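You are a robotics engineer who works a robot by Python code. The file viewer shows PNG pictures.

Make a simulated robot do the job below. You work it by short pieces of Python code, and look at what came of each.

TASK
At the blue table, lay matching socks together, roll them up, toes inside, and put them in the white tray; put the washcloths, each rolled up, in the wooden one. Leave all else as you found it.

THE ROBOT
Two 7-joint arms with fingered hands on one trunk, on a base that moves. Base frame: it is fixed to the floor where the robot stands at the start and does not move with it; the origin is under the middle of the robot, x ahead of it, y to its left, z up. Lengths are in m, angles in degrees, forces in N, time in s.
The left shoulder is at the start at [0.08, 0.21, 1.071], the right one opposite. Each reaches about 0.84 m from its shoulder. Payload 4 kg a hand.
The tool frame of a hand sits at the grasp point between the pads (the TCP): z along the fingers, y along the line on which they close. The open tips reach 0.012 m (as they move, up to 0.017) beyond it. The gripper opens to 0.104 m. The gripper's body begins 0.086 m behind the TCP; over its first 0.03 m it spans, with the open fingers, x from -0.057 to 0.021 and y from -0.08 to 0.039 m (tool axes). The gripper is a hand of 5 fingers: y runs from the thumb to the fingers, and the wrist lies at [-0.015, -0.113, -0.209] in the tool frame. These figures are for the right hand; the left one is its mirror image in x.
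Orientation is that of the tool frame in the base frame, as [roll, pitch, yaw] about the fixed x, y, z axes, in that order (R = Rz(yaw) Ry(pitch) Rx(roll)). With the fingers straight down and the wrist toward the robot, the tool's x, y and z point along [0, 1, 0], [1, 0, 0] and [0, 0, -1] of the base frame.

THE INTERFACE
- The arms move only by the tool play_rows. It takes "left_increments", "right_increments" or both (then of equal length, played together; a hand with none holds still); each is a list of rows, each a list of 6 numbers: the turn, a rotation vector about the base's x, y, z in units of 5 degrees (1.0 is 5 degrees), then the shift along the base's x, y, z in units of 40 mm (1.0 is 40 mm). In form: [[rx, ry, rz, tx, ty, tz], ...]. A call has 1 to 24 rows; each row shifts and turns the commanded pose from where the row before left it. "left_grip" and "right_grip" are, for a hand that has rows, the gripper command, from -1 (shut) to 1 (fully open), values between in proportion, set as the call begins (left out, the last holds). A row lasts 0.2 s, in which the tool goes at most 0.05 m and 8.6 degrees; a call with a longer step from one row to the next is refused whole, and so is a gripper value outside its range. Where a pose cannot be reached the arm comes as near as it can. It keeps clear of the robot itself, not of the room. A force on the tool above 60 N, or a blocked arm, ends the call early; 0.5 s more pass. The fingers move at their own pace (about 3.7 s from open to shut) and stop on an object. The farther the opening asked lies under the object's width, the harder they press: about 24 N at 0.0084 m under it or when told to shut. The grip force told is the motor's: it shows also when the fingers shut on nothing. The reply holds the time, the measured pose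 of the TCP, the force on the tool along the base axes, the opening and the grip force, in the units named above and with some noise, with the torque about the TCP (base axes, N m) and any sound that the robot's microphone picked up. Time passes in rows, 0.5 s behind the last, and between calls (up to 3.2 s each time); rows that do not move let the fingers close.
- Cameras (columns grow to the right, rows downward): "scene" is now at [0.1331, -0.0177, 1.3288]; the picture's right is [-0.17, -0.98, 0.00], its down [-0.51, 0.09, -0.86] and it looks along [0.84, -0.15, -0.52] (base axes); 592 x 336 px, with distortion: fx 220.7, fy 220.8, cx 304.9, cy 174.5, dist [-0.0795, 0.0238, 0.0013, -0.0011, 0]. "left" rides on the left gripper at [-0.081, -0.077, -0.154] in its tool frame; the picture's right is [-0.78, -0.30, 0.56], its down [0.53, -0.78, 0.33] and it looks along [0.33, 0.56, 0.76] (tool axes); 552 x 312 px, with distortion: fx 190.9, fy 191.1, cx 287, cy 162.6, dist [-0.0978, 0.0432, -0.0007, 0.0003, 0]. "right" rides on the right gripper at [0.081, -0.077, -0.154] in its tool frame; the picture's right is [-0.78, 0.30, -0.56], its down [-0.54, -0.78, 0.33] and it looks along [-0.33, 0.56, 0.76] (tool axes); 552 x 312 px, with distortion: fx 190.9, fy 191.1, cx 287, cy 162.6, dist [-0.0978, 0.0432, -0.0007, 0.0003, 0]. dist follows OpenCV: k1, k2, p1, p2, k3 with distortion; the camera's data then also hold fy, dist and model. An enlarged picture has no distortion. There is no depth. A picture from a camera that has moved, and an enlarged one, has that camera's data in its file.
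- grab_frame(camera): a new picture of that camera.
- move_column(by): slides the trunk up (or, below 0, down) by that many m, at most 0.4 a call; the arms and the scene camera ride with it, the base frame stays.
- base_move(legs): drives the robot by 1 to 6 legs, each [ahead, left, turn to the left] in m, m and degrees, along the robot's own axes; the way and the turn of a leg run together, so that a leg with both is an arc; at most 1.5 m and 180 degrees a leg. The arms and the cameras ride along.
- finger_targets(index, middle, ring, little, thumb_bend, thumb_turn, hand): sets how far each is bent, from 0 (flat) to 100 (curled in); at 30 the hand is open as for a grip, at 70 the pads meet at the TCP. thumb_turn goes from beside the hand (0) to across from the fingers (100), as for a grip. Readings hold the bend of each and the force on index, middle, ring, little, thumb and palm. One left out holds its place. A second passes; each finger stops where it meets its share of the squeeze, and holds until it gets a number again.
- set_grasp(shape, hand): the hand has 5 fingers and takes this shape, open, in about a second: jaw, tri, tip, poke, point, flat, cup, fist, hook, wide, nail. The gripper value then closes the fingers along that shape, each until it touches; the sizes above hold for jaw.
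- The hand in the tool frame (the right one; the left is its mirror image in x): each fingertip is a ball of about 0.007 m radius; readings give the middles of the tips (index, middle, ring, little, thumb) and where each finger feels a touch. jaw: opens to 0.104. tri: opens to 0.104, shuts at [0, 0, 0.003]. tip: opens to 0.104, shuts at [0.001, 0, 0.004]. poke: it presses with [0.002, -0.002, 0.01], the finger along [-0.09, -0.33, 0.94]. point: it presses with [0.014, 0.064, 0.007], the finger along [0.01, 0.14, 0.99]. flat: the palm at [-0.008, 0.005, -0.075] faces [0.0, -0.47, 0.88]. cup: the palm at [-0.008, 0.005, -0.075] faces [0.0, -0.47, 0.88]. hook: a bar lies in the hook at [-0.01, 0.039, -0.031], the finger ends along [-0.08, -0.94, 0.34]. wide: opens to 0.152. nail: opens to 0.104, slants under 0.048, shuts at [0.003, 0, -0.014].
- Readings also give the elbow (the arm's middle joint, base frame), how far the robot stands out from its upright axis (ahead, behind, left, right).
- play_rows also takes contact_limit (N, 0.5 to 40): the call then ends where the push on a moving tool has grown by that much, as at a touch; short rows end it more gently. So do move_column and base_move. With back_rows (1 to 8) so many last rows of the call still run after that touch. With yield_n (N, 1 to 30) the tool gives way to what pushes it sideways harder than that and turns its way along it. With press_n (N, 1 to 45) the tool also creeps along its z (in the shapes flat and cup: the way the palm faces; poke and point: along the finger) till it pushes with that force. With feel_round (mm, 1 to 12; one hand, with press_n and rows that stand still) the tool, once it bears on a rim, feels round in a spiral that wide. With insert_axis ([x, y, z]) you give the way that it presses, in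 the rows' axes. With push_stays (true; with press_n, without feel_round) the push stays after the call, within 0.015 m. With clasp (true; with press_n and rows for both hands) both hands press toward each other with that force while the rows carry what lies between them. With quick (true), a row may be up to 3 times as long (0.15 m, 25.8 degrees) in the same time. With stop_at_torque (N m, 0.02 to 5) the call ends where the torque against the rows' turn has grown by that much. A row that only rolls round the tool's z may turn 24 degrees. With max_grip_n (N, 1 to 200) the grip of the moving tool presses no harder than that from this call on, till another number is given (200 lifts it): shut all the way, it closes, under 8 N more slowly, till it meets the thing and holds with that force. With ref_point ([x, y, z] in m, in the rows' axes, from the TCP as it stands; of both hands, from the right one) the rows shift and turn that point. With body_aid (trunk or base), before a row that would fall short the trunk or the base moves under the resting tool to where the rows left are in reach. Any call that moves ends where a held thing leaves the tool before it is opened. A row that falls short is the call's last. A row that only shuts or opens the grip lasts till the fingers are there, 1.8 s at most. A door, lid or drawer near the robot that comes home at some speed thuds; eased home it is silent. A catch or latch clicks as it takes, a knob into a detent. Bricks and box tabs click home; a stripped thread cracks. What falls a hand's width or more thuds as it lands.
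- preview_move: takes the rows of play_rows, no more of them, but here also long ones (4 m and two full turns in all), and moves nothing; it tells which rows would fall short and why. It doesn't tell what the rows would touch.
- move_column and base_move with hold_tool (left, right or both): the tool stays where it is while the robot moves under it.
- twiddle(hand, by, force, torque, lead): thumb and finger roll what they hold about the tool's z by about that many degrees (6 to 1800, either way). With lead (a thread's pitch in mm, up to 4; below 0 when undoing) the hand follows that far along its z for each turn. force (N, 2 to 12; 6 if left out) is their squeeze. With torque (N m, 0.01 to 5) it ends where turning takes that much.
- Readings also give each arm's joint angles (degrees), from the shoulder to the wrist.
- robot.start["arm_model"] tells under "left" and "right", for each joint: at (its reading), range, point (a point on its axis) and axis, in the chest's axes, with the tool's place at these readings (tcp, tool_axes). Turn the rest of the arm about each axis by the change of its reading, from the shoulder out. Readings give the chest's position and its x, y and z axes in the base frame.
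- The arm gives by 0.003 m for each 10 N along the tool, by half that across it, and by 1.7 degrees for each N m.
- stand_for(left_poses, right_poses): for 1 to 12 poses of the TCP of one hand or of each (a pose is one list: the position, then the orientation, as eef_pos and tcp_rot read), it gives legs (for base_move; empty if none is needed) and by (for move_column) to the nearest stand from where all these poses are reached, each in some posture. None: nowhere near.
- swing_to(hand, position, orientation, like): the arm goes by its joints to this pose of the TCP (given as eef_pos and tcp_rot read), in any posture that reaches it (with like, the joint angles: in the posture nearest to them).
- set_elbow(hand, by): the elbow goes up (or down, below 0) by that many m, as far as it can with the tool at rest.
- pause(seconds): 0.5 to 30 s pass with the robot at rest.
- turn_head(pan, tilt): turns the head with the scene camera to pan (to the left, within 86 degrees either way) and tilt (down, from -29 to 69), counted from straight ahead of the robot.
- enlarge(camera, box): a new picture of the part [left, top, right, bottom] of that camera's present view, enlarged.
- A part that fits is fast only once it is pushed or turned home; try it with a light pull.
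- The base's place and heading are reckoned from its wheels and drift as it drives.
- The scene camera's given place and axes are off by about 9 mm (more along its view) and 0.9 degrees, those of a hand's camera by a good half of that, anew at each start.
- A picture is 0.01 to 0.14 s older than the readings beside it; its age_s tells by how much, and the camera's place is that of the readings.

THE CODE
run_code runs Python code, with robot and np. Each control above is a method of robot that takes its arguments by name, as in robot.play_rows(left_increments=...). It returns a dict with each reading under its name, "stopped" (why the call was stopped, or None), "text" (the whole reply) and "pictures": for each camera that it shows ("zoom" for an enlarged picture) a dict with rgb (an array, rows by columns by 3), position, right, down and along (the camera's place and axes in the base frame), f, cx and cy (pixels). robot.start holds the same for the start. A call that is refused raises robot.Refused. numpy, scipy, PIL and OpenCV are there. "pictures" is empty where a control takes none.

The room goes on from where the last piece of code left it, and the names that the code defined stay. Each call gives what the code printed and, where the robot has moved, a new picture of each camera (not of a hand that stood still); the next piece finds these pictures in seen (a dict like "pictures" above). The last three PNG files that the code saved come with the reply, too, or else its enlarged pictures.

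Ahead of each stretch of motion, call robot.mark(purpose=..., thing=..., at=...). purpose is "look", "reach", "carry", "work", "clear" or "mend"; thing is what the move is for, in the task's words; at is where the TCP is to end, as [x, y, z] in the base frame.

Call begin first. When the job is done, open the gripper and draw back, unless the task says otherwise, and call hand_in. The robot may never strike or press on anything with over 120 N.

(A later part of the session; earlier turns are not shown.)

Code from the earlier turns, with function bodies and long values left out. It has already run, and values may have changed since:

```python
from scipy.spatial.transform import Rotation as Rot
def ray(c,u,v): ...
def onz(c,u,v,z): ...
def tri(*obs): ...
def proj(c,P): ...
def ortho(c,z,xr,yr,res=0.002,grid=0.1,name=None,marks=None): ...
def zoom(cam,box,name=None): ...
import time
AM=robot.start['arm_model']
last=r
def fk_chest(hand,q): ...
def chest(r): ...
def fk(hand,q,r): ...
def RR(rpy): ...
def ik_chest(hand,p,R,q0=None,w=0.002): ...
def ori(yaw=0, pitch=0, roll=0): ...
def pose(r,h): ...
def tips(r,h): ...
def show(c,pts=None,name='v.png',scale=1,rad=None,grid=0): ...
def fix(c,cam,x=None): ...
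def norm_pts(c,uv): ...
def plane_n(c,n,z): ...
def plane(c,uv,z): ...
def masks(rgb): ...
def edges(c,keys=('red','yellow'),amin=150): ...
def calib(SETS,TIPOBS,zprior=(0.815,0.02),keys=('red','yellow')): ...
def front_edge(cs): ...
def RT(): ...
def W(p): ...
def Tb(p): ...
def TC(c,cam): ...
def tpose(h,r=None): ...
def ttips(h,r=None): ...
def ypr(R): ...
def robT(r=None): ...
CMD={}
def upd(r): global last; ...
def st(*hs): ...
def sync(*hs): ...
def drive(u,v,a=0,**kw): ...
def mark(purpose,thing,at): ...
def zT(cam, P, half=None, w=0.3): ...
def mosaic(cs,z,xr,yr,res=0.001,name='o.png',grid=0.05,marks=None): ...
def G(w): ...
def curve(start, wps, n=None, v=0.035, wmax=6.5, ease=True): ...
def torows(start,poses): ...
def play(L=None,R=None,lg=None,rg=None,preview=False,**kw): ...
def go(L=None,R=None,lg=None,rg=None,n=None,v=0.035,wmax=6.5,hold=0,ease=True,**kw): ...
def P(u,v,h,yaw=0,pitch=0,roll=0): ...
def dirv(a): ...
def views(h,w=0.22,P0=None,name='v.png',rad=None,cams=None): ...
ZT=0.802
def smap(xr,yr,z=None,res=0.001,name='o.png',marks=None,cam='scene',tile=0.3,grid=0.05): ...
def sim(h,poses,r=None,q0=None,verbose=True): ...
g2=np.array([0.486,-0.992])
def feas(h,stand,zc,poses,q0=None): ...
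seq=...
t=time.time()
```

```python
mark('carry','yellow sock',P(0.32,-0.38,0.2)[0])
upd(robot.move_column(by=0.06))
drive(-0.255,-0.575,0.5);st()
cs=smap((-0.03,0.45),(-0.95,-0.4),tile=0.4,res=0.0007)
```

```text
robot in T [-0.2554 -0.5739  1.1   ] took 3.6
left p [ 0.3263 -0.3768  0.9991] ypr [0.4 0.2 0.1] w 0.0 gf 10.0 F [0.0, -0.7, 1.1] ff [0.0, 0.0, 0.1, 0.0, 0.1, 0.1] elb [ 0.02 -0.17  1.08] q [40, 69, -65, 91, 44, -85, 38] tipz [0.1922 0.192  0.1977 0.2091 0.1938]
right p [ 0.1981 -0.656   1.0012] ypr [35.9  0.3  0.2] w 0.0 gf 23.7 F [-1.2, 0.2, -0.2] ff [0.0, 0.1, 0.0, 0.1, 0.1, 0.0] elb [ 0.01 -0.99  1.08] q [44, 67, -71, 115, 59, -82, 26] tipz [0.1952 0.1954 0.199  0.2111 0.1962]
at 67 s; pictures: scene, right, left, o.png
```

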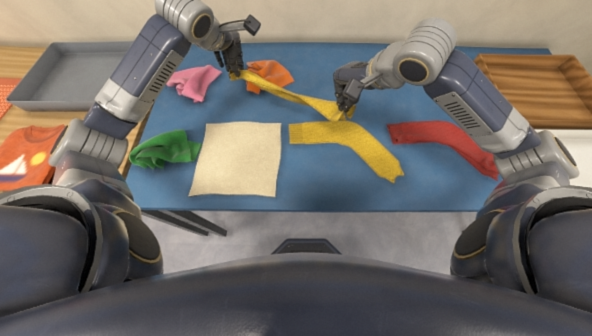

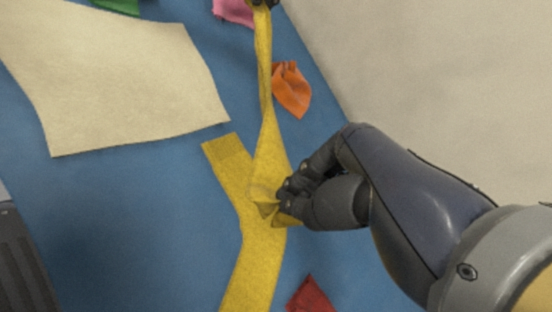

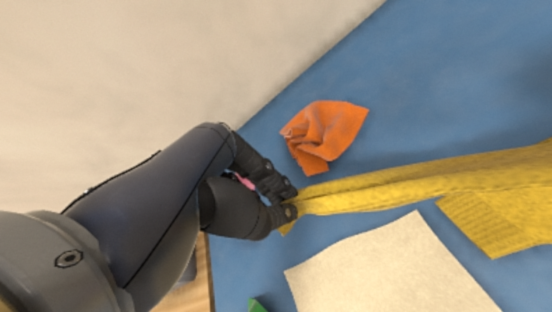

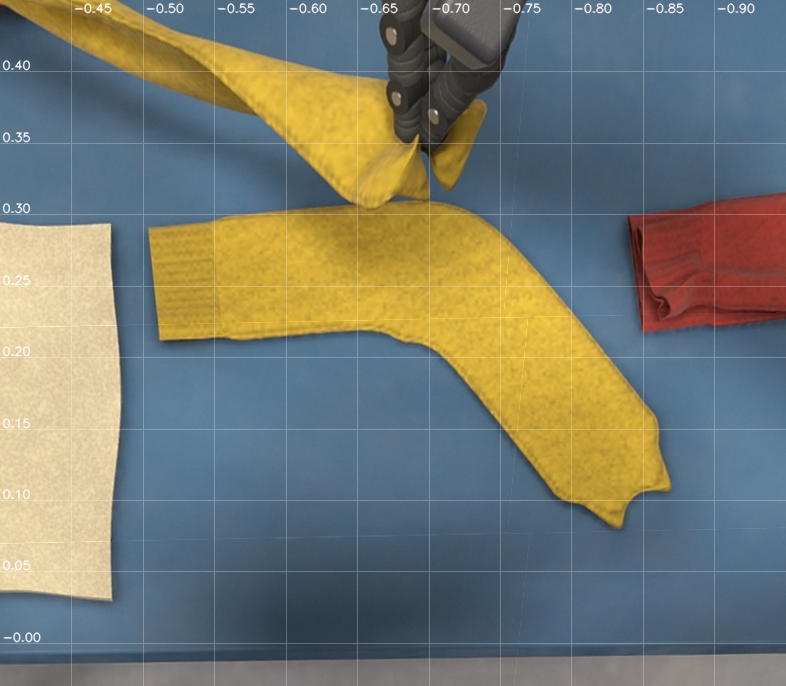

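```python
nrm=np.array([0.92,-0.39]);tl=np.array([0.249,-0.537]);tr=np.array([0.119,-0.822])
mark('carry','yellow sock',P(*tl,0.02)[0])
wl=[P(*(tl+0.11*nrm),0.125,4),P(*(tl+0.075*nrm),0.08,4),P(*(tl+0.025*nrm),0.04,4)]
wr=[P(*(tr+0.11*nrm),0.125,39),P(*(tr+0.075*nrm),0.08,39),P(*(tr+0.025*nrm),0.04,39)]
go(L=wl,R=wr,v=0.025);st()
cs=smap((0.0,0.42),(-0.95,-0.45),tile=0.55,res=0.0007)
```

```text
left p [ 0.2718 -0.5476  0.8417] ypr [4.  0.  0.1] w 0.0 gf 10.1 F [2.1, -1.6, 0.1] ff [0.1, 0.1, 0.1, 0.1, 0.1, 0.1] elb [ 0.04 -0.27  1.02] q [18, 53, -82, 87, 18, -80, 69] tipz [0.0348 0.0346 0.0403 0.0517 0.0364]
right p [ 0.1417 -0.8324  0.842 ] ypr [38.8 -0.1  0.2] w 0.0 gf 23.8 F [0.0, 1.1, 1.6] ff [0.0, 0.0, 0.0, 0.0, 0.0, 0.0] elb [-0.22 -0.97  0.97] q [100, 39, -95, 111, 59, -71, -32] tipz [0.036  0.0363 0.0398 0.052  0.037 ]
at 71 s; pictures: scene, right, left, o.png
```

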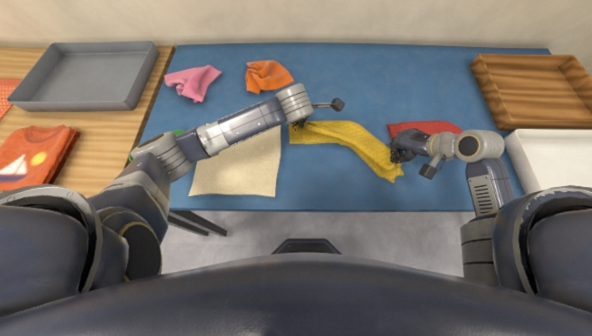

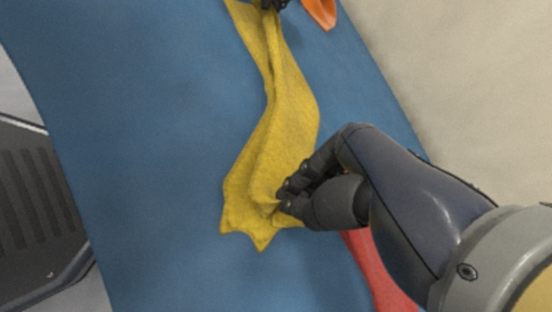

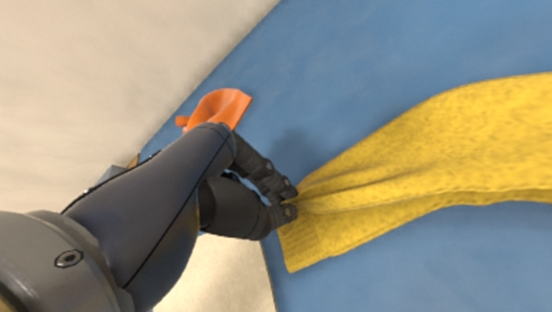

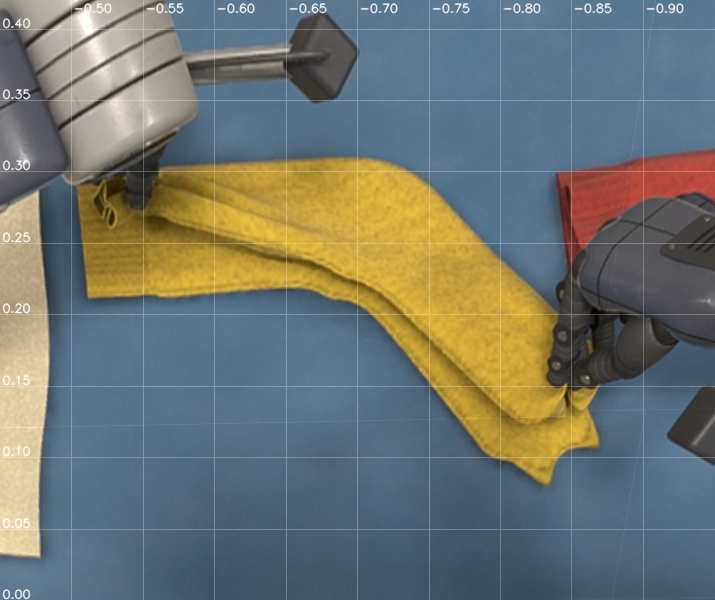

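```python
go(L=[P(0.253,-0.538,0.018,4)],R=[P(0.118,-0.824,0.02,39)],n=3)
mark('clear','yellow socks',P(0.25,-0.42,0.12)[0])
play(L=[CMD['left']]*4,R=[CMD['right']]*4,lg=G(0.044),rg=G(0.034),max_grip_n=10)
go(L=[P(0.253,-0.535,0.06,4),P(0.24,-0.36,0.14,0)],R=[P(0.118,-0.824,0.04,39),P(0.085,-0.85,0.06,39,-15)]);st()
cs=smap((0.03,0.36),(-0.93,-0.47),tile=0.3,res=0.0005)
zz=zT('right',[0.13,-0.82,0.81],w=0.18);show(zz,None,'v.png',scale=2);
```

```text
left p [ 0.24   -0.3611  0.9421] ypr [ 0.3 -0.1 -0.1] w 0.0433 gf 0.1 F [0.0, -1.7, 0.9] ff [0.0, 0.0, 0.1, 0.1, 0.0, 0.0] elb [-0.06 -0.14  1.04] q [57, 59, -79, 111, 38, -82, 42] tipz [0.1362 0.1363 0.1398 0.1518 0.137 ]
right p [ 0.0849 -0.8507  0.8611] ypr [ 39.2 -14.8   0.1] w 0.0347 gf 0.0 F [-0.4, 1.4, 0.9] ff [0.0, 0.0, 0.0, 0.1, 0.0, 0.1] elb [-0.27 -1.07  1.19] q [107, 86, -130, 116, 133, -16, -79] tipz [0.0613 0.0617 0.0647 0.0778 0.0497]
at 76 s; pictures: scene, right, left, o.png, v.png
```

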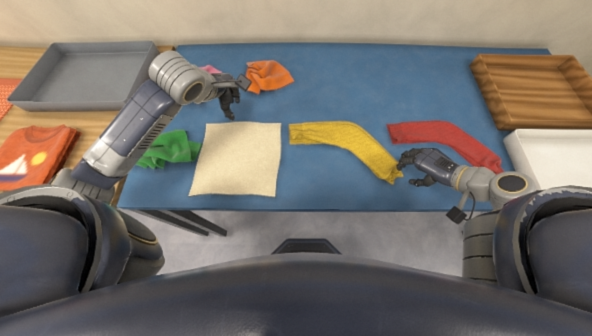

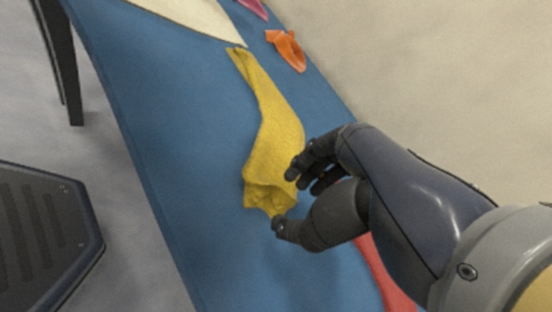

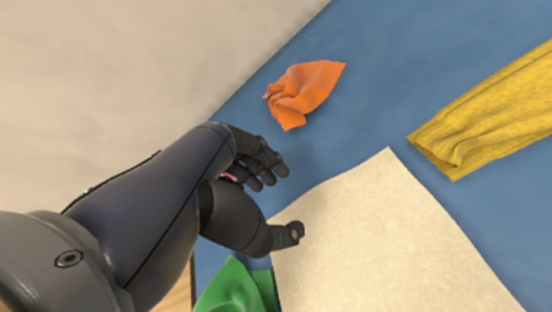

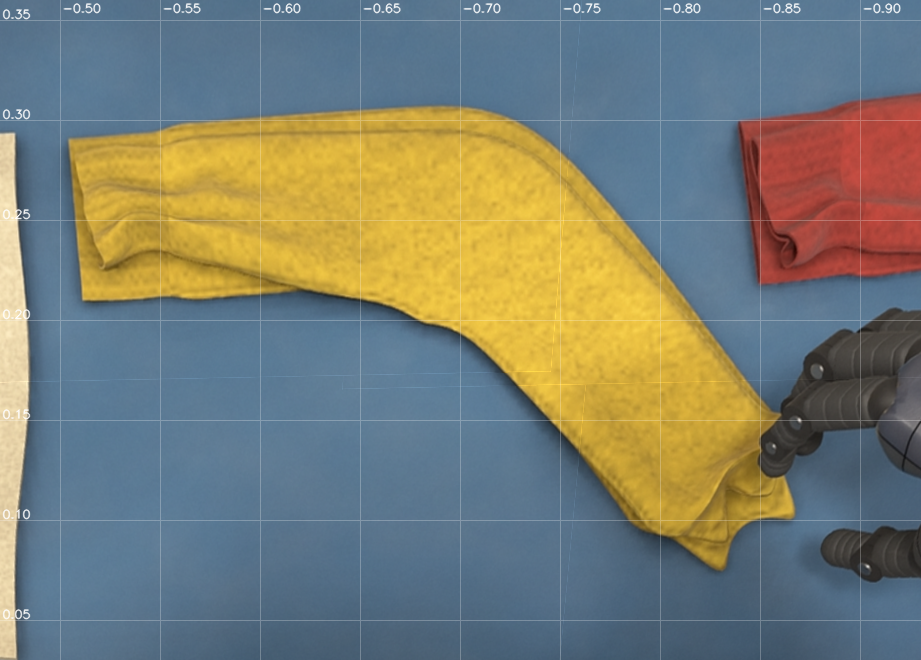

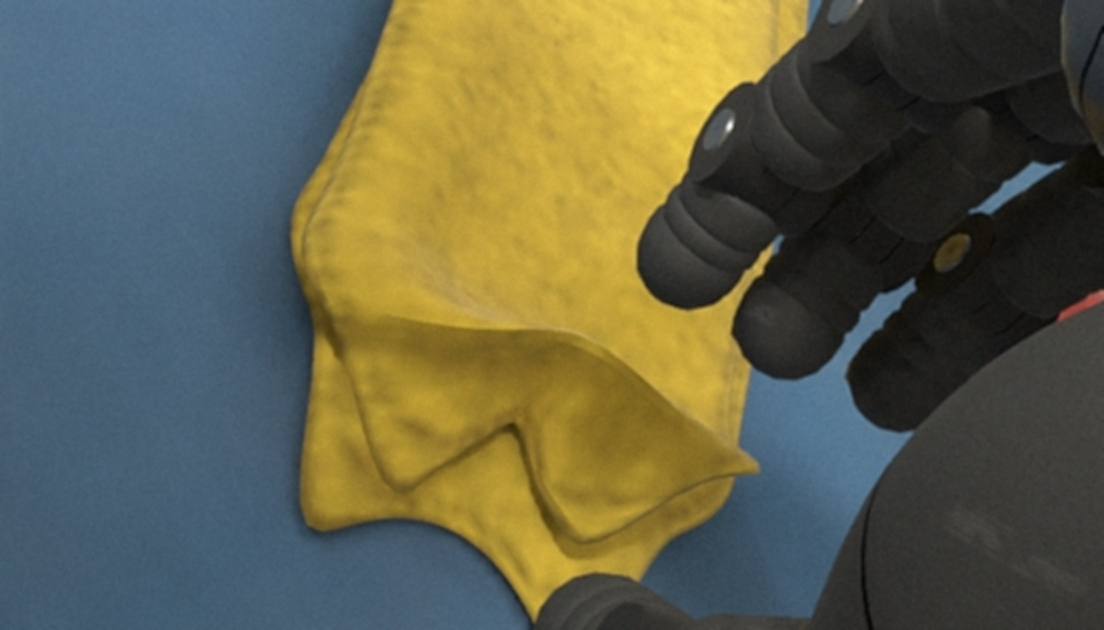

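```python
def FR(o,yaw):
    o=np.array([o[0],o[1],0.]);d=dirv(yaw);l=dirv(yaw+90)
    def S_(s,h,pitch=0,lat=0,dyaw=0,roll=0):
        p=o+s*d+lat*l;return P(p[0],p[1],h,yaw+dyaw,pitch,roll)
    return S_
S_=FR((0.097,-0.840),39)
sim('right',[S_(0.017,0.03,0,0.003),S_(0.03,0.04,20,0.003),S_(0.07,0.03,45,0.003),S_(0.04,0.02,-30,0.003)])
mark('reach','toes of the yellow socks',S_(0.017,0.011)[0])
go(R=[S_(0.014,0.03,0,0.003),S_(0.016,0.0112,0,0.003)],rg=G(0.038),n=6,hold=1);st('right')
views('right',name='v1.png',w=0.16)
mark('work','toes of the yellow socks',S_(0.025,0.011)[0])
r=play(R=[S_(0.018+0.002*i,0.0112,0,0.003) for i in range(6)],rg=-1,press_n=5,max_grip_n=10);st('right');print(last['right_fingertips'])
views('right',name='v2.png',w=0.16);
```

```text
right [ 0.108 -0.827  0.832] [39.  0.  0.] err 0.0005 0.1 elb [-0.21 -1.07  1.13] wr [ 0.03 -0.91  1.04] [  95   74 -120  115   70  -35  -14]
right [ 0.118 -0.819  0.842] [39. 20.  0.] err 0.0001 0.0 elb [-0.09 -1.07  1.16] wr [ 0.1  -0.85  1.08] [  71   81 -112  111   71  -56    7]
right [ 0.15  -0.794  0.832] [39. 45. -0.] err 0.0001 0.0 elb [ 0.04 -0.99  1.16] wr [ 0.21 -0.76  1.06] [  41   81 -110   86   83  -78   10]
right [ 0.126 -0.812  0.822] [ 39. -30.   0.] err 0.002 0.5 elb [-0.26 -1.05  1.1 ] wr [-0.02 -0.95  0.95] [ 106   67 -134  103  163  -20 -120]
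right p [ 0.1077 -0.8276  0.8148] ypr [38.9 -0.3  0.3] w 0.0371 gf 0.1 F [-1.5, 1.1, 6.9] ff [0.1, 0.1, 0.0, 0.1, 0.0, 0.1] elb [-0.07 -1.06  1.27] q [69, 100, -146, 114, 145, 7, -64] tipz [0.0087 0.0094 0.0136 0.025  0.0093]
right p [ 0.1168 -0.8195  0.8155] ypr [38.9 -0.2  0.2] w 0.0 gf 0.1 F [0.8, 1.4, 5.5] ff [0.0, 0.0, 0.0, 0.0, 0.1, 0.0] elb [-0.06 -1.05  1.27] q [66, 100, -147, 113, 147, 8, -63] tipz [0.0087 0.0095 0.0129 0.0261 0.0097]
[[0.0063, 0.0042, 0.0048], [-0.0112, 0.0058, 0.004], [-0.0275, 0.001, 0.0005], [-0.0428, 0.0023, -0.0127], [-0.0001, -0.0114, 0.0038]]
at 80 s; pictures: scene, right, v1.png, v2.png
```

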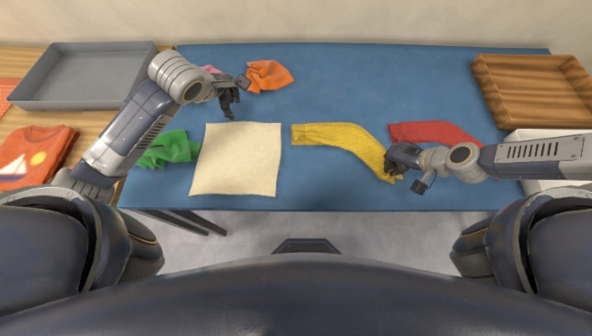

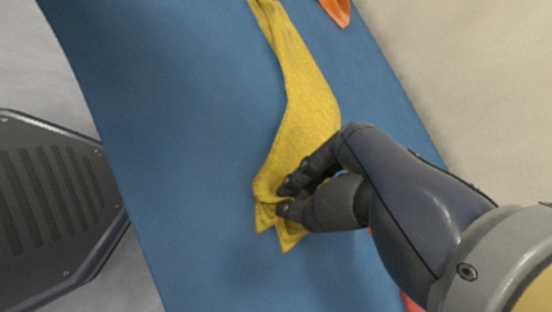

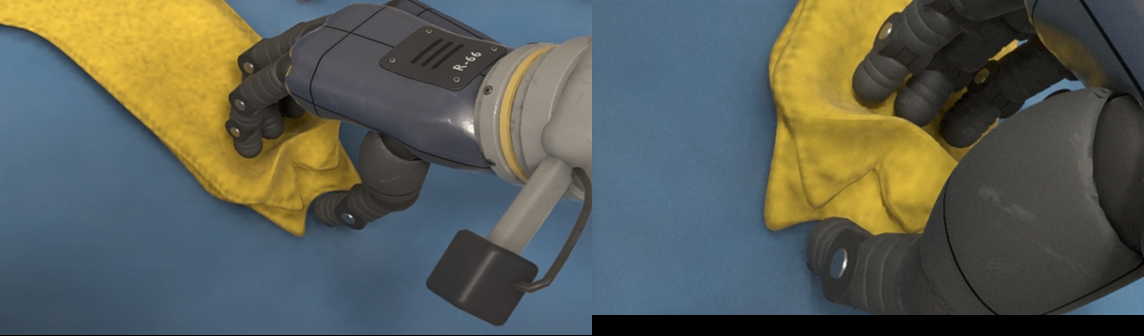

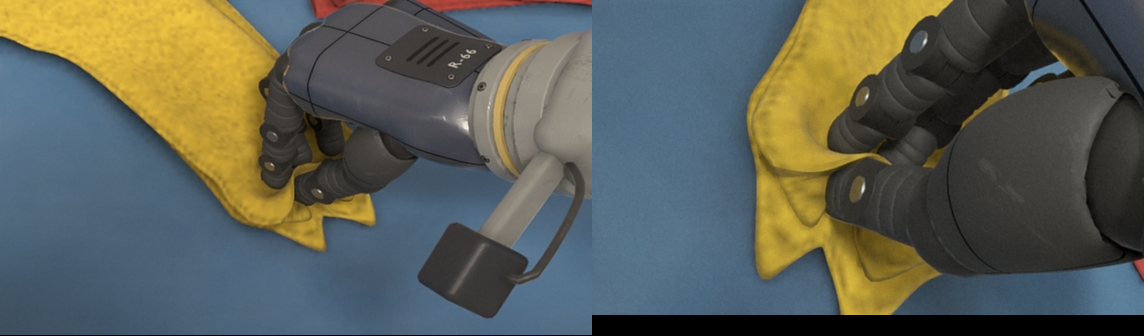

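```python
upd(robot.set_elbow(hand='right',by=-0.17));st('right')
mark('work','toes of the yellow socks',S_(0.04,0.045)[0])
go(R=[S_(0.032,0.03,5,0.003),S_(0.045,0.048,20,0.003)],n=4);st('right');print(last['right_fingertips'])
views('right',name='v2.png',w=0.18);
```

```text
right p [ 0.1162 -0.8197  0.8153] ypr [39.   0.   0.2] w 0.0 gf 10.1 F [0.5, 1.3, 5.5] ff [0.1, 0.1, 0.1, 0.1, 0.0, 0.0] elb [-0.06 -1.06  1.26] q [67, 99, -145, 113, 159, 7, -76] tipz [0.0099 0.0095 0.0122 0.0247 0.0097]
off right 0.0364 19.0
right p [ 0.1171 -0.8204  0.8178] ypr [38.9  1.  -0.2] w 0.0 gf 10.1 F [0.2, 0.0, 0.5] ff [0.0, 0.1, 0.0, 0.0, 0.0, 0.0] elb [-0.05 -1.05  1.27] q [65, 101, -146, 114, 160, 8, -75] tipz [0.0123 0.0119 0.0149 0.0275 0.0124]
[[0.0058, 0.002, 0.0034], [-0.01, 0.005, 0.0038], [-0.0286, -0.0014, 0.001], [-0.0432, 0.0026, -0.0116], [-0.0002, -0.0099, 0.0036]]
at 82 s; pictures: scene, v2.png
```

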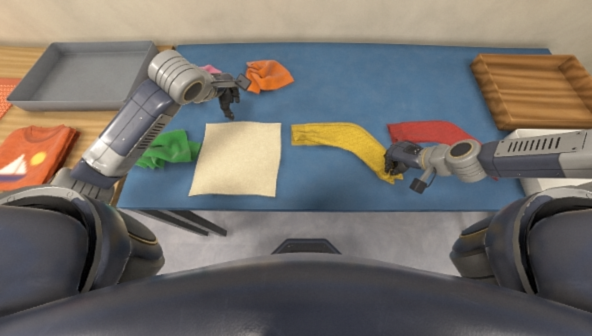

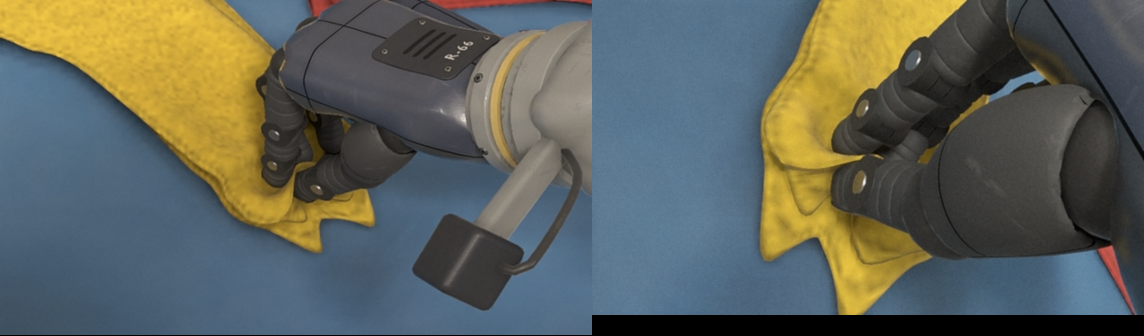

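```python
print(last['text'][:600]);sync('right')
q=np.array(last['right_joint angles']);c,A_=chest(last)
def jac(h,q):
    p,R,_=fk_chest(h,q);J=[]
    for i in range(7):
        q2=q.copy();q2[i]+=0.01;p2,R2,_=fk_chest(h,q2);J.append(np.r_[(p2-p)/0.01,np.degrees(Rot.from_matrix(R2@R.T).as_rotvec())/0.01])
    return np.array(J).T
J=jac('right',q);Jp=np.linalg.pinv(J)
print('dq per cm (chest xyz)\n',(Jp[:,:3]*0.01).T.round(1));print('dq per deg\n',Jp[:,3:].T.round(2))
print('null',np.linalg.svd(J)[2][-1].round(2))
for pit in (-8,-15,-22): sim('right',[S_(0.027,0.025,pit,0.003)])
for wp in ([S_(0.027,0.03,-15,0.003)],[S_(0.027,0.03,-15,0.003),S_(0.045,0.048,20,0.003)],[S_(0.027,0.05,0,0.003)]):
    go(R=wp,preview=True)
```

```text
clock: 81.8
left_eef_pos: [0.8963, -0.376, 0.9422]
left_tcp_rot: [179.9, 0.0, 98.6]
left_wrist_force: [0.0, -1.9, 0.6]
left_moment: [0.19, 0.02, 0.1]
left_gripper_width: 0.0433
left_grip_force: 0.0
left_shape: jaw
left_bend: [53.0, 53.0, 53.0, 53.0, 53.0, 100.0]
left_finger forces: [0.1, 0.0, 0.0, 0.1, 0.0, 0.0]
left_fingertips: [[-0.0054, 0.0289, 0.004], [0.0103, 0.0292, 0.0038], [0.0271, 0.0288, 0.0003], [0.0427, 0.032, -0.0117], [-0.0005, -0.0299, 0.003]]
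left_joint angles: [57.0, 59.1, -78.8, 110.7, 38.0, -82.2, 42.0]
left_elbow: [0.564, -0.199, 1.043]
right_eef_pos: [0.8435, -0.8487, 0.81
dq per cm (chest xyz)
 [[-1.5  0.1  0.5 -1.6  0.8 -0.9  0.7]
 [-2.1  0.1 -0.5  0.9  1.1  2.1  0.5]
 [ 0.1  2.1  0.6  1.3  0.7 -0.6  0.5]]
dq per deg
 [[ 1.48 -0.79  0.81 -0.5  -0.72 -1.46 -0.23]
 [-1.09  0.71 -0.27 -0.4   0.94 -0.85  0.66]
 [ 0.18 -0.05  0.23 -0.34 -0.53 -1.02 -0.37]]
null [-0.09  0.06 -0.09  0.   -0.66  0.04  0.74]
right [ 0.116 -0.821  0.827] [39. -8.  0.] err 0.0001 0.0 elb [-0.13 -1.08  1.23] wr [ 0.02 -0.92  1.02] [  81   92 -139  113  152    2  -82]
right [ 0.116 -0.821  0.827] [ 39. -15.   0.] err 0.0001 0.0 elb [-0.19 -1.08  1.18] wr [-0.   -0.94  1.  ] [  93   83 -136  112  149   -5  -91]
right [ 0.116 -0.821  0.827] [ 39. -22.   0.] err 0.0002 0.1 elb [-0.25 -1.07  1.13] wr [-0.02 -0.95  0.98] [ 103   74 -134  109  150  -13 -102]
every row is in reach
right fingertips at the last pose, as now bent (base frame): [[0.84, -0.842, 0.829], [0.854, -0.852, 0.83], [0.863, -0.868, 0.831], [0.873, -0.879, 0.844], [0.836, -0.855, 0.826]]
right hand would fall short: row 6, 7, 8, 9 (row 6: the arm would meet the robot's body; short by 0.002 m and 3.0 degrees; another posture of the arm reaches the last pose; with body_aid the robot looks for a place from which the rows are in reach)
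right fingertips at the last pose, as now bent (base frame): [[0.851, -0.831, 0.845], [0.865, -0.841, 0.845], [0.874, -0.856, 0.849], [0.89, -0.86, 0.861], [0.847, -0.844, 0.85]]
right hand would fall short: row 1, 2 (row 1: the arm would meet the robot's body; short by 0.015 m and 0.0 degrees; another posture of the arm reaches the last pose; with body_aid the robot looks for a place from which the rows are in reach)
right fingertips at the last pose, as now bent (base frame): [[0.84, -0.843, 0.848], [0.854, -0.853, 0.848], [0.862, -0.869, 0.851], [0.875, -0.876, 0.864], [0.836, -0.856, 0.848]]
at 82 s; pictures: scene
```

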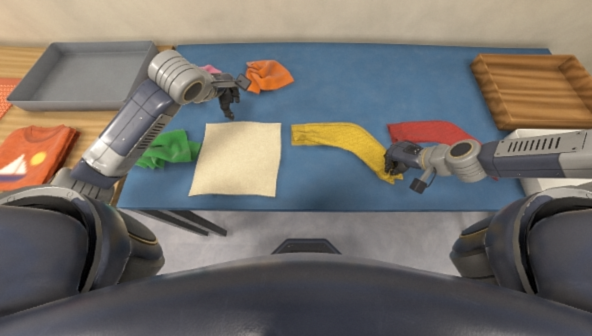

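```python
mark('mend','toes of the yellow socks',S_(0.027,0.028)[0])
go(R=[S_(0.027,0.028,-17,0.003)],n=4);st('right')
upd(robot.set_elbow(hand='right',by=-0.12));st('right')
views('right',name='v2.png',w=0.18);
```

```text
right p [ 0.1165 -0.8201  0.8298] ypr [ 39.1 -16.7   0. ] w 0.0 gf 9.9 F [0.3, 0.4, -0.3] ff [0.0, 0.0, 0.0, 0.0, 0.0, 0.0] elb [-0.22 -1.08  1.16] q [97, 80, -134, 112, 138, -8, -84] tipz [0.0251 0.0243 0.0264 0.0397 0.0215]
right p [ 0.116  -0.8204  0.8306] ypr [ 39.  -16.7   0.1] w 0.0 gf 9.8 F [0.3, 0.7, 0.0] ff [0.0, 0.1, 0.0, 0.0, 0.1, 0.1] elb [-0.27 -1.05  1.1 ] q [107, 69, -127, 112, 99, -21, -54] tipz [0.0259 0.0251 0.0272 0.0404 0.0223]
at 84 s; pictures: scene, right, v2.png
```

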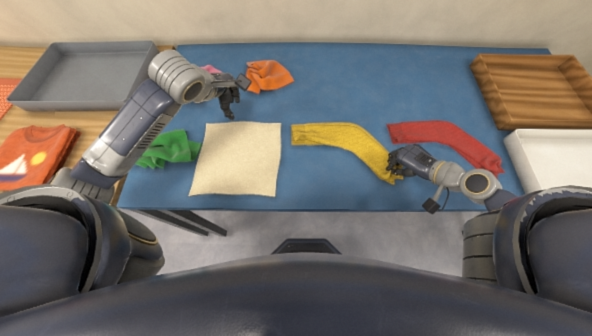

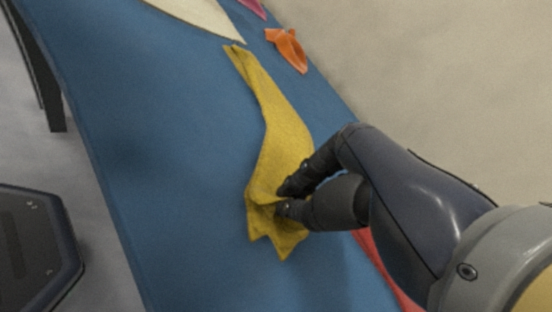

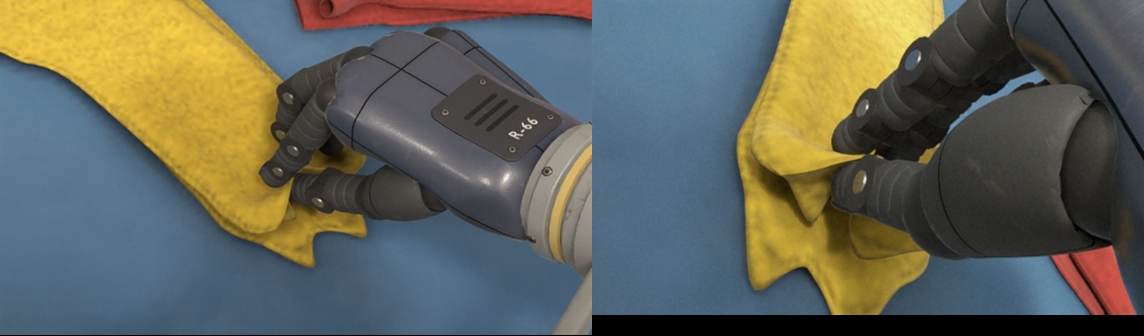

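```python
def feas2(h,stand,zc,poses,q0):
    A_=Rot.from_euler('z',stand[2],degrees=True).as_matrix();c=np.array([stand[0],stand[1],zc]);q=np.array(q0,float);Q=[];E=[];EZ=[]
    for p,R in poses:
        q,e,a,pts=ik_chest(h,A_.T@(p-c),A_.T@R,q,w=0.01);Q.append(q);E.append(e);EZ.append(pts[3][2]+zc)
    Q=np.array(Q);return 'err %.3f elbz %.2f'%(max(E),min(EZ)),Q.min(0).round().astype(int).tolist(),Q.max(0).round().astype(int).tolist()
foot=[];leg=[]
for (u,v,y) in [(0.12,-0.825,39),(0.21,-0.75,45)]: foot+=[P(u,v,0.02,y,p) for p in (0,-30,0,25,45,25)]
for (u,v,y) in [(0.25,-0.69,75),(0.255,-0.55,93)]: leg+=[P(u,v,0.02,y,p) for p in (0,-30,0,25,45,25)]
for stand in [(-0.255,-0.575,0),(-0.32,-0.6,0),(-0.32,-0.68,0),(-0.27,-0.68,0),(-0.22,-0.72,0),(-0.36,-0.64,0)]:
    print(stand,'foot',*feas2('right',stand,1.2,foot,[45,60,-70,100,50,-70,15]));print('      leg',*feas2('right',stand,1.2,leg,[45,60,-70,100,50,-70,15]))
```

```text
(-0.255, -0.575, 0) foot err 0.000 elbz 0.90 [19, -10, -63, 68, 22, -114, -89] [85, 48, -29, 112, 65, -73, -16]
      leg err 0.000 elbz 0.95 [-17, 34, -77, 36, 57, -93, -91] [50, 68, -47, 76, 97, -70, -30]
(-0.32, -0.6, 0) foot err 0.001 elbz 0.94 [12, 31, -115, 44, 60, -89, -75] [106, 69, -79, 102, 106, -32, 1]
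      leg err 0.016 elbz 0.97 [-31, 42, -72, 3, 60, -86, -103] [31, 75, -35, 58, 100, -68, -43]
(-0.32, -0.68, 0) foot err 0.001 elbz 0.95 [-1, 34, -123, 34, 47, -93, -52] [101, 71, -80, 105, 82, -20, 9]
      leg err 0.044 elbz 0.96 [-37, 40, -69, 3, 61, -81, -107] [22, 76, -30, 55, 101, -61, -40]
(-0.27, -0.68, 0) foot err 0.001 elbz 0.90 [2, -3, -136, 54, 34, -101, -67] [106, 59, -55, 115, 87, -10, 14]
      leg err 0.021 elbz 0.94 [-40, 33, -74, 3, 61, -88, -91] [34, 76, -39, 70, 98, -59, -30]
(-0.22, -0.72, 0) foot err 0.010 elbz 0.98 [6, 41, -146, 64, 11, -93, 14] [106, 69, -90, 123, 73, -5, 30]
      leg err 0.016 elbz 0.93 [-46, 27, -78, 3, 58, -91, -83] [40, 75, -44, 80, 94, -53, -19]
(-0.36, -0.64, 0) foot err 0.000 elbz 0.93 [-6, 28, -103, 17, 53, -93, -64] [100, 72, -68, 96, 83, -39, -3]
      leg err 0.049 elbz 0.99 [-32, 48, -69, 3, 61, -79, -109] [18, 76, -30, 42, 100, -66, -51]
at 84 s; pictures: none, as the robot has not moved
```

```python
sync('right')
mark('work','toe of the upper yellow sock',S_(0.07,0.028)[0])
go(R=[S_(0.045,0.04,5,0.003),S_(0.072,0.028,25,0.003)],n=8);st('right')
upd(robot.set_elbow(hand='right',by=-0.16));st('right')
views('right',name='v2.png',w=0.18);
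```

```text
right p [ 0.1513 -0.7931  0.829 ] ypr [39.1 24.9  0.2] w 0.0 gf 9.3 F [1.8, 0.0, 2.2] ff [0.0, 0.0, 0.1, 0.0, 0.1, 0.0] elb [-0.02 -1.04  1.18] q [56, 85, -115, 102, 76, -55, 12] tipz [0.0231 0.021  0.0266 0.0363 0.0279]
right p [ 0.1509 -0.7929  0.8292] ypr [39.  24.8  0.3] w 0.0 gf 9.7 F [-0.4, 0.0, 0.6] ff [0.1, 0.0, 0.1, 0.0, 0.0, 0.1] elb [-0.08 -1.01  1.02] q [64, 54, -91, 102, 55, -84, -2] tipz [0.0233 0.0212 0.0267 0.0364 0.0281]
at 88 s; pictures: scene, right, v2.png
```

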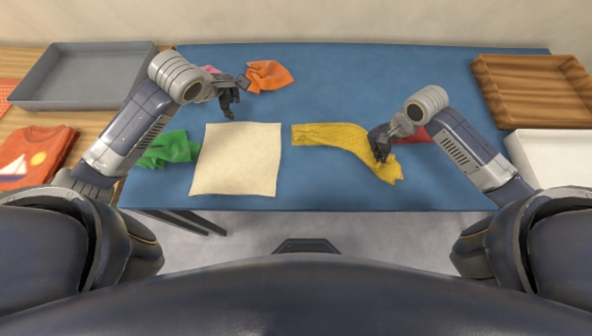

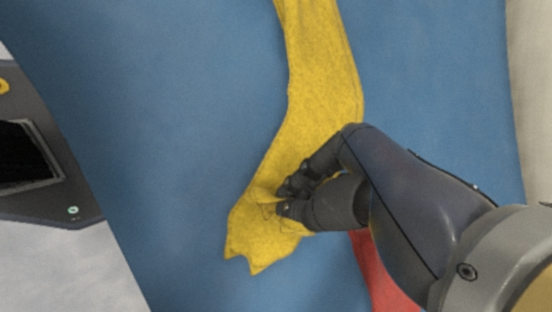

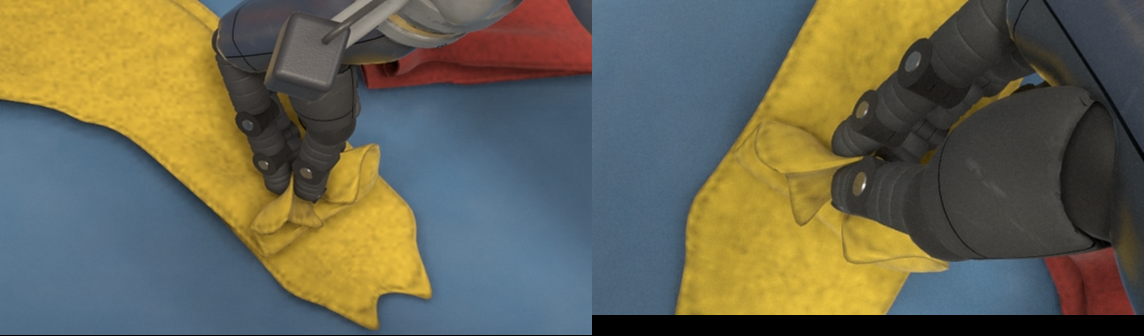

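```python
mark('clear','toe of the upper yellow sock',S_(0.08,0.05)[0])
play(R=[CMD['right']]*2,rg=G(0.028))
mark('reach','toe of the lower yellow sock',S_(0.015,0.03)[0])
go(R=[S_(0.082,0.05,22,0.003),S_(0.035,0.055,5,0.003),S_(0.014,0.032,-4,0.003)],n=8);st('right')
views('right',name='v2.png',w=0.18,P0=S_(0.04,0.01)[0],rad=0.007);
```

```text
right p [ 0.1062 -0.8294  0.8333] ypr [39.  -4.3  0.1] w 0.0288 gf 0.0 F [1.0, 0.6, 0.1] ff [0.0, 0.0, 0.1, 0.0, 0.0, 0.0] elb [-0.26 -1.04  1.07] q [107, 62, -116, 116, 72, -44, -29] tipz [0.0293 0.03   0.033  0.0451 0.0268]
at 92 s; pictures: scene, right, v2.png
```

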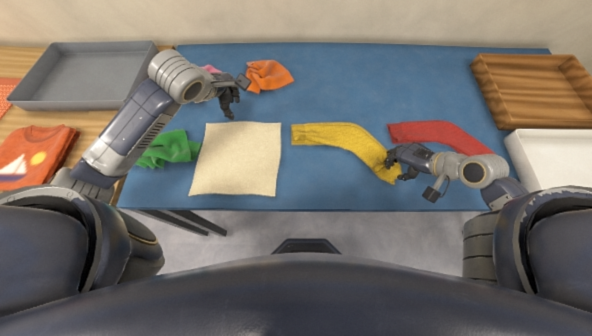

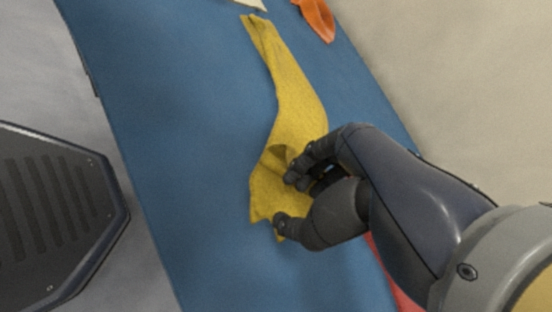

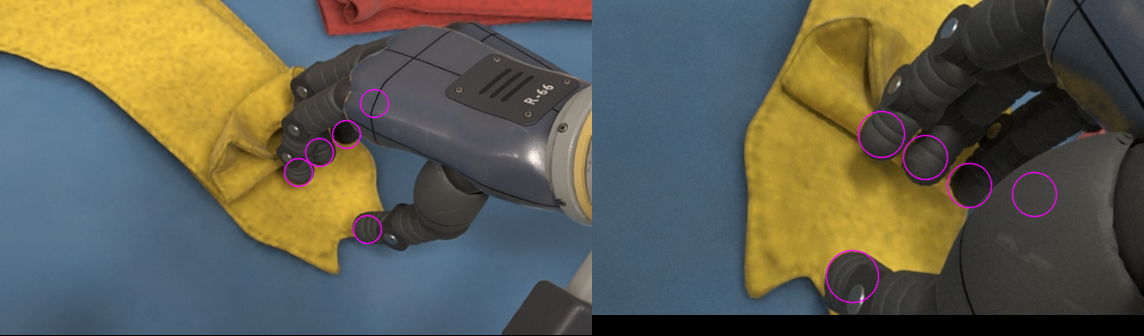

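```python
mark('reach','toe of the lower yellow sock',S_(0.015,0.011)[0])
drive(-0.33,-0.68,0.8,hold_tool='right');st()
views('right',name='v2.png',w=0.18,P0=S_(0.04,0.01)[0],rad=0.007)
cs=smap((0.03,0.36),(-0.93,-0.47),tile=0.3,res=0.0005,marks=[S_(0,0)[0],S_(0.05,0)[0],S_(0.1,0)[0]])
```

```text
robot in T [-0.3337 -0.6814  1.1   ] took 3.6
left p [ 0.1665 -0.4658  0.9423] ypr [-0.1 -0.1  0. ] w 0.0433 gf 0.0 F [-0.2, 0.3, 0.1] ff [0.1, 0.1, 0.1, 0.0, 0.0, 0.1] elb [-0.13 -0.24  1.04] q [57, 59, -79, 111, 38, -82, 42] tipz [0.1364 0.1366 0.1401 0.1521 0.1372]
right p [ 0.1075 -0.8257  0.8333] ypr [39.4 -4.2  0.2] w 0.0288 gf 0.1 F [-0.3, 0.1, 0.7] ff [0.0, 0.0, 0.0, 0.0, 0.0, 0.1] elb [-0.21 -1.11  1.  ] q [77, 48, -104, 110, 48, -52, -3] tipz [0.0293 0.0299 0.0329 0.045  0.0268]
at 95 s; pictures: scene, right, left, v2.png, o.png
```

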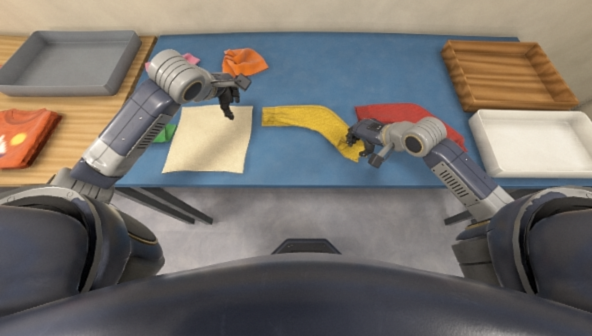

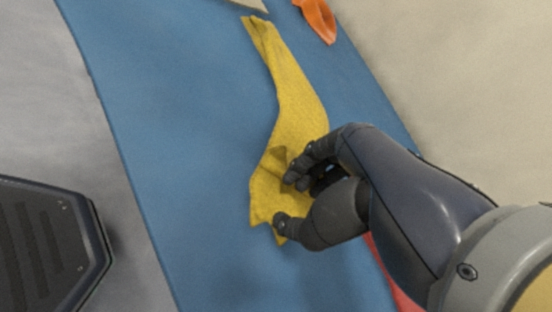

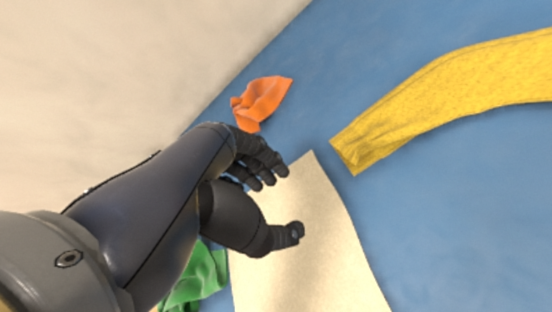

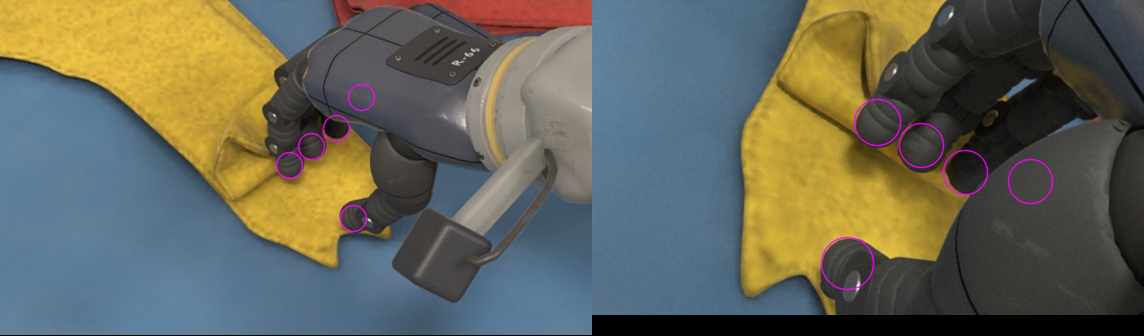

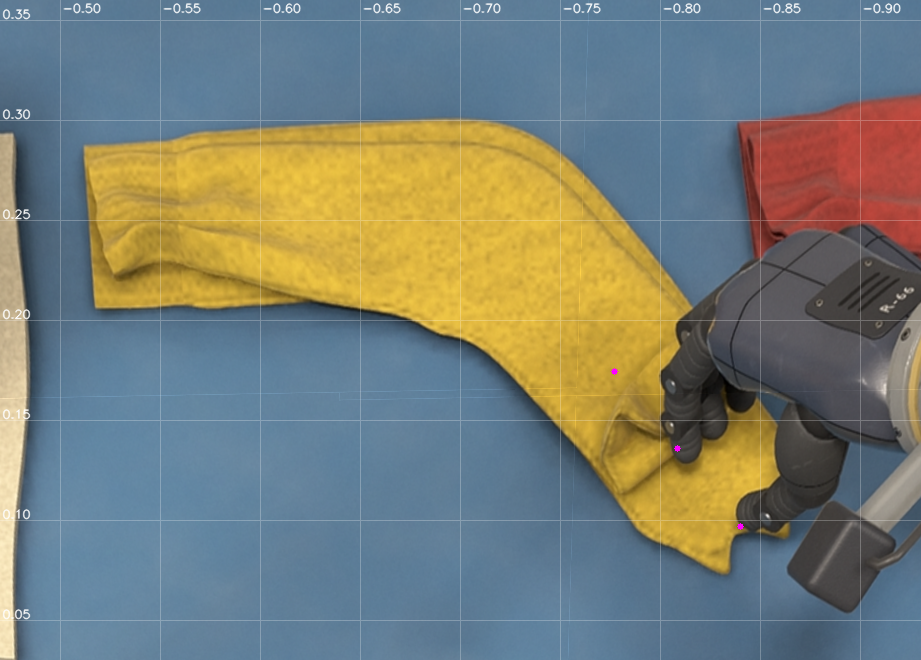

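```python
go(R=[S_(0.012,0.0105,-4,0.003)],n=3,hold=1);st('right')
mark('work','toe of the lower yellow sock',S_(0.08,0.032)[0])
r=play(R=[S_(0.014+0.002*i,0.0105,-4,0.003) for i in range(5)],rg=-1,press_n=5,max_grip_n=10);st('right');print(last['right_fingertips'])
views('right',name='v1.png',w=0.16)
go(R=[S_(0.026,0.03,0,0.003),S_(0.05,0.048,20,0.003),S_(0.085,0.036,40,0.003)],n=9);st('right')
views('right',name='v2.png',w=0.18,P0=S_(0.06,0.02)[0]);
```

```text
right p [ 0.1042 -0.83    0.8138] ypr [38.9 -4.2  0.2] w 0.029 gf 0.0 F [-1.0, 1.0, 3.3] ff [0.0, 0.1, 0.0, 0.1, 2.0, 0.0] elb [-0.22 -1.11  1.  ] q [80, 46, -107, 108, 47, -50, -5] tipz [0.0098 0.0104 0.0134 0.0255 0.0073]
right p [ 0.1118 -0.8229  0.8145] ypr [39.  -4.3  0.2] w 0.0 gf 1.6 F [-1.0, 1.3, 5.4] ff [0.0, 0.1, 0.0, 0.0, 2.6, 0.0] elb [-0.21 -1.1   0.99] q [77, 46, -105, 107, 46, -50, -4] tipz [0.0091 0.0081 0.0132 0.0251 0.0065]
[[0.0064, 0.0017, 0.0036], [-0.011, 0.005, 0.0048], [-0.0263, 0.0036, -0.0005], [-0.0431, 0.0003, -0.0128], [-0.0001, -0.0091, 0.0053]]
right p [ 0.1612 -0.7839  0.8369] ypr [39.1 40.3  0.1] w 0.0 gf 10.1 F [-0.9, -0.9, 1.8] ff [0.0, 0.0, 0.1, 0.0, 0.1, 0.1] elb [ 0.01 -0.99  1.08] q [19, 67, -82, 64, 66, -90, 6] tipz [0.0323 0.0274 0.0346 0.0444 0.0362]
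at 101 s; pictures: scene, right, v1.png, v2.png
```

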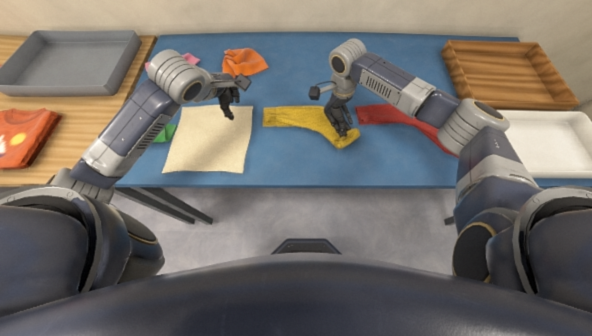

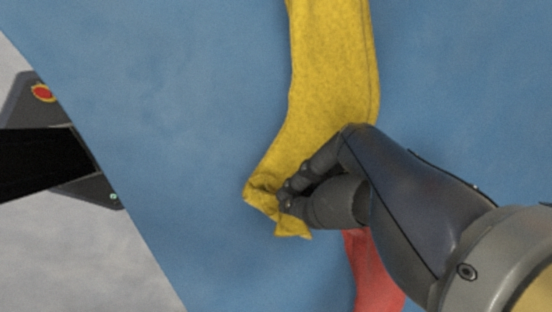

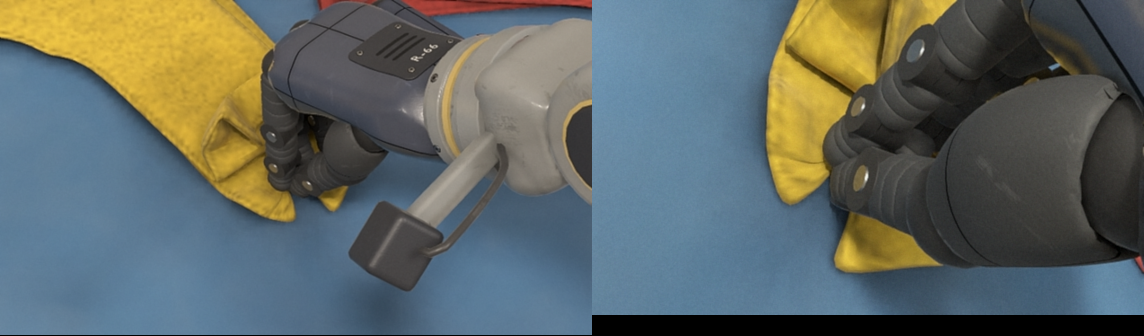

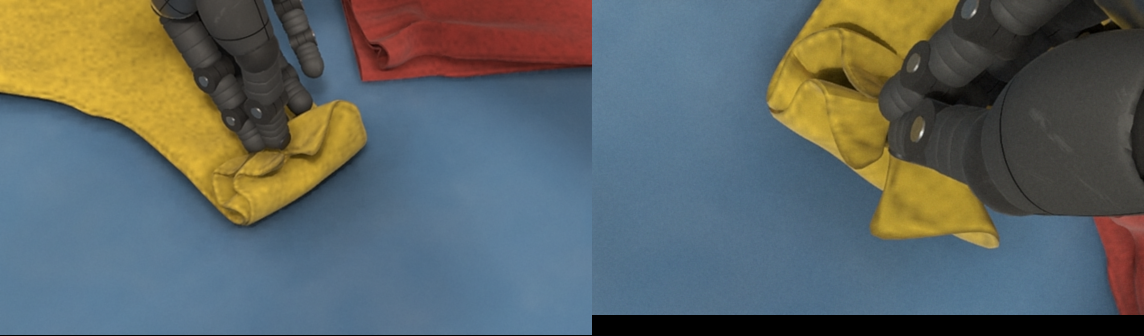

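```python
go(R=[S_(0.095,0.025,42,0.003)],n=2,ease=False)
mark('clear','toes of the yellow socks',S_(0.105,0.05)[0])
play(R=[CMD['right']]*1,rg=G(0.02))
go(R=[S_(0.11,0.045,40,0.003),S_(0.09,0.07,15,0.003),S_(0.055,0.06,-15,0.003)],n=11,rg=G(0.022));st('right')
views('right',name='v2.png',w=0.18,P0=S_(0.07,0.01)[0])
cs=smap((0.05,0.25),(-0.9,-0.68),tile=0.25,res=0.0004,z=ZT+0.01,marks=[S_(0,0)[0],S_(0.05,0)[0],S_(0.1,0)[0]])
```

```text
right p [ 0.1382 -0.8035  0.86  ] ypr [ 39.  -15.   -0.2] w 0.0216 gf 0.0 F [-0.5, 0.4, -0.3] ff [0.0, 0.0, 0.1, 0.0, 0.1, 0.1] elb [-0.22 -1.09  0.98] q [78, 43, -101, 110, 47, -45, -7] tipz [0.0591 0.0589 0.0616 0.0749 0.0499]
at 106 s; pictures: scene, right, v2.png, o.png
```

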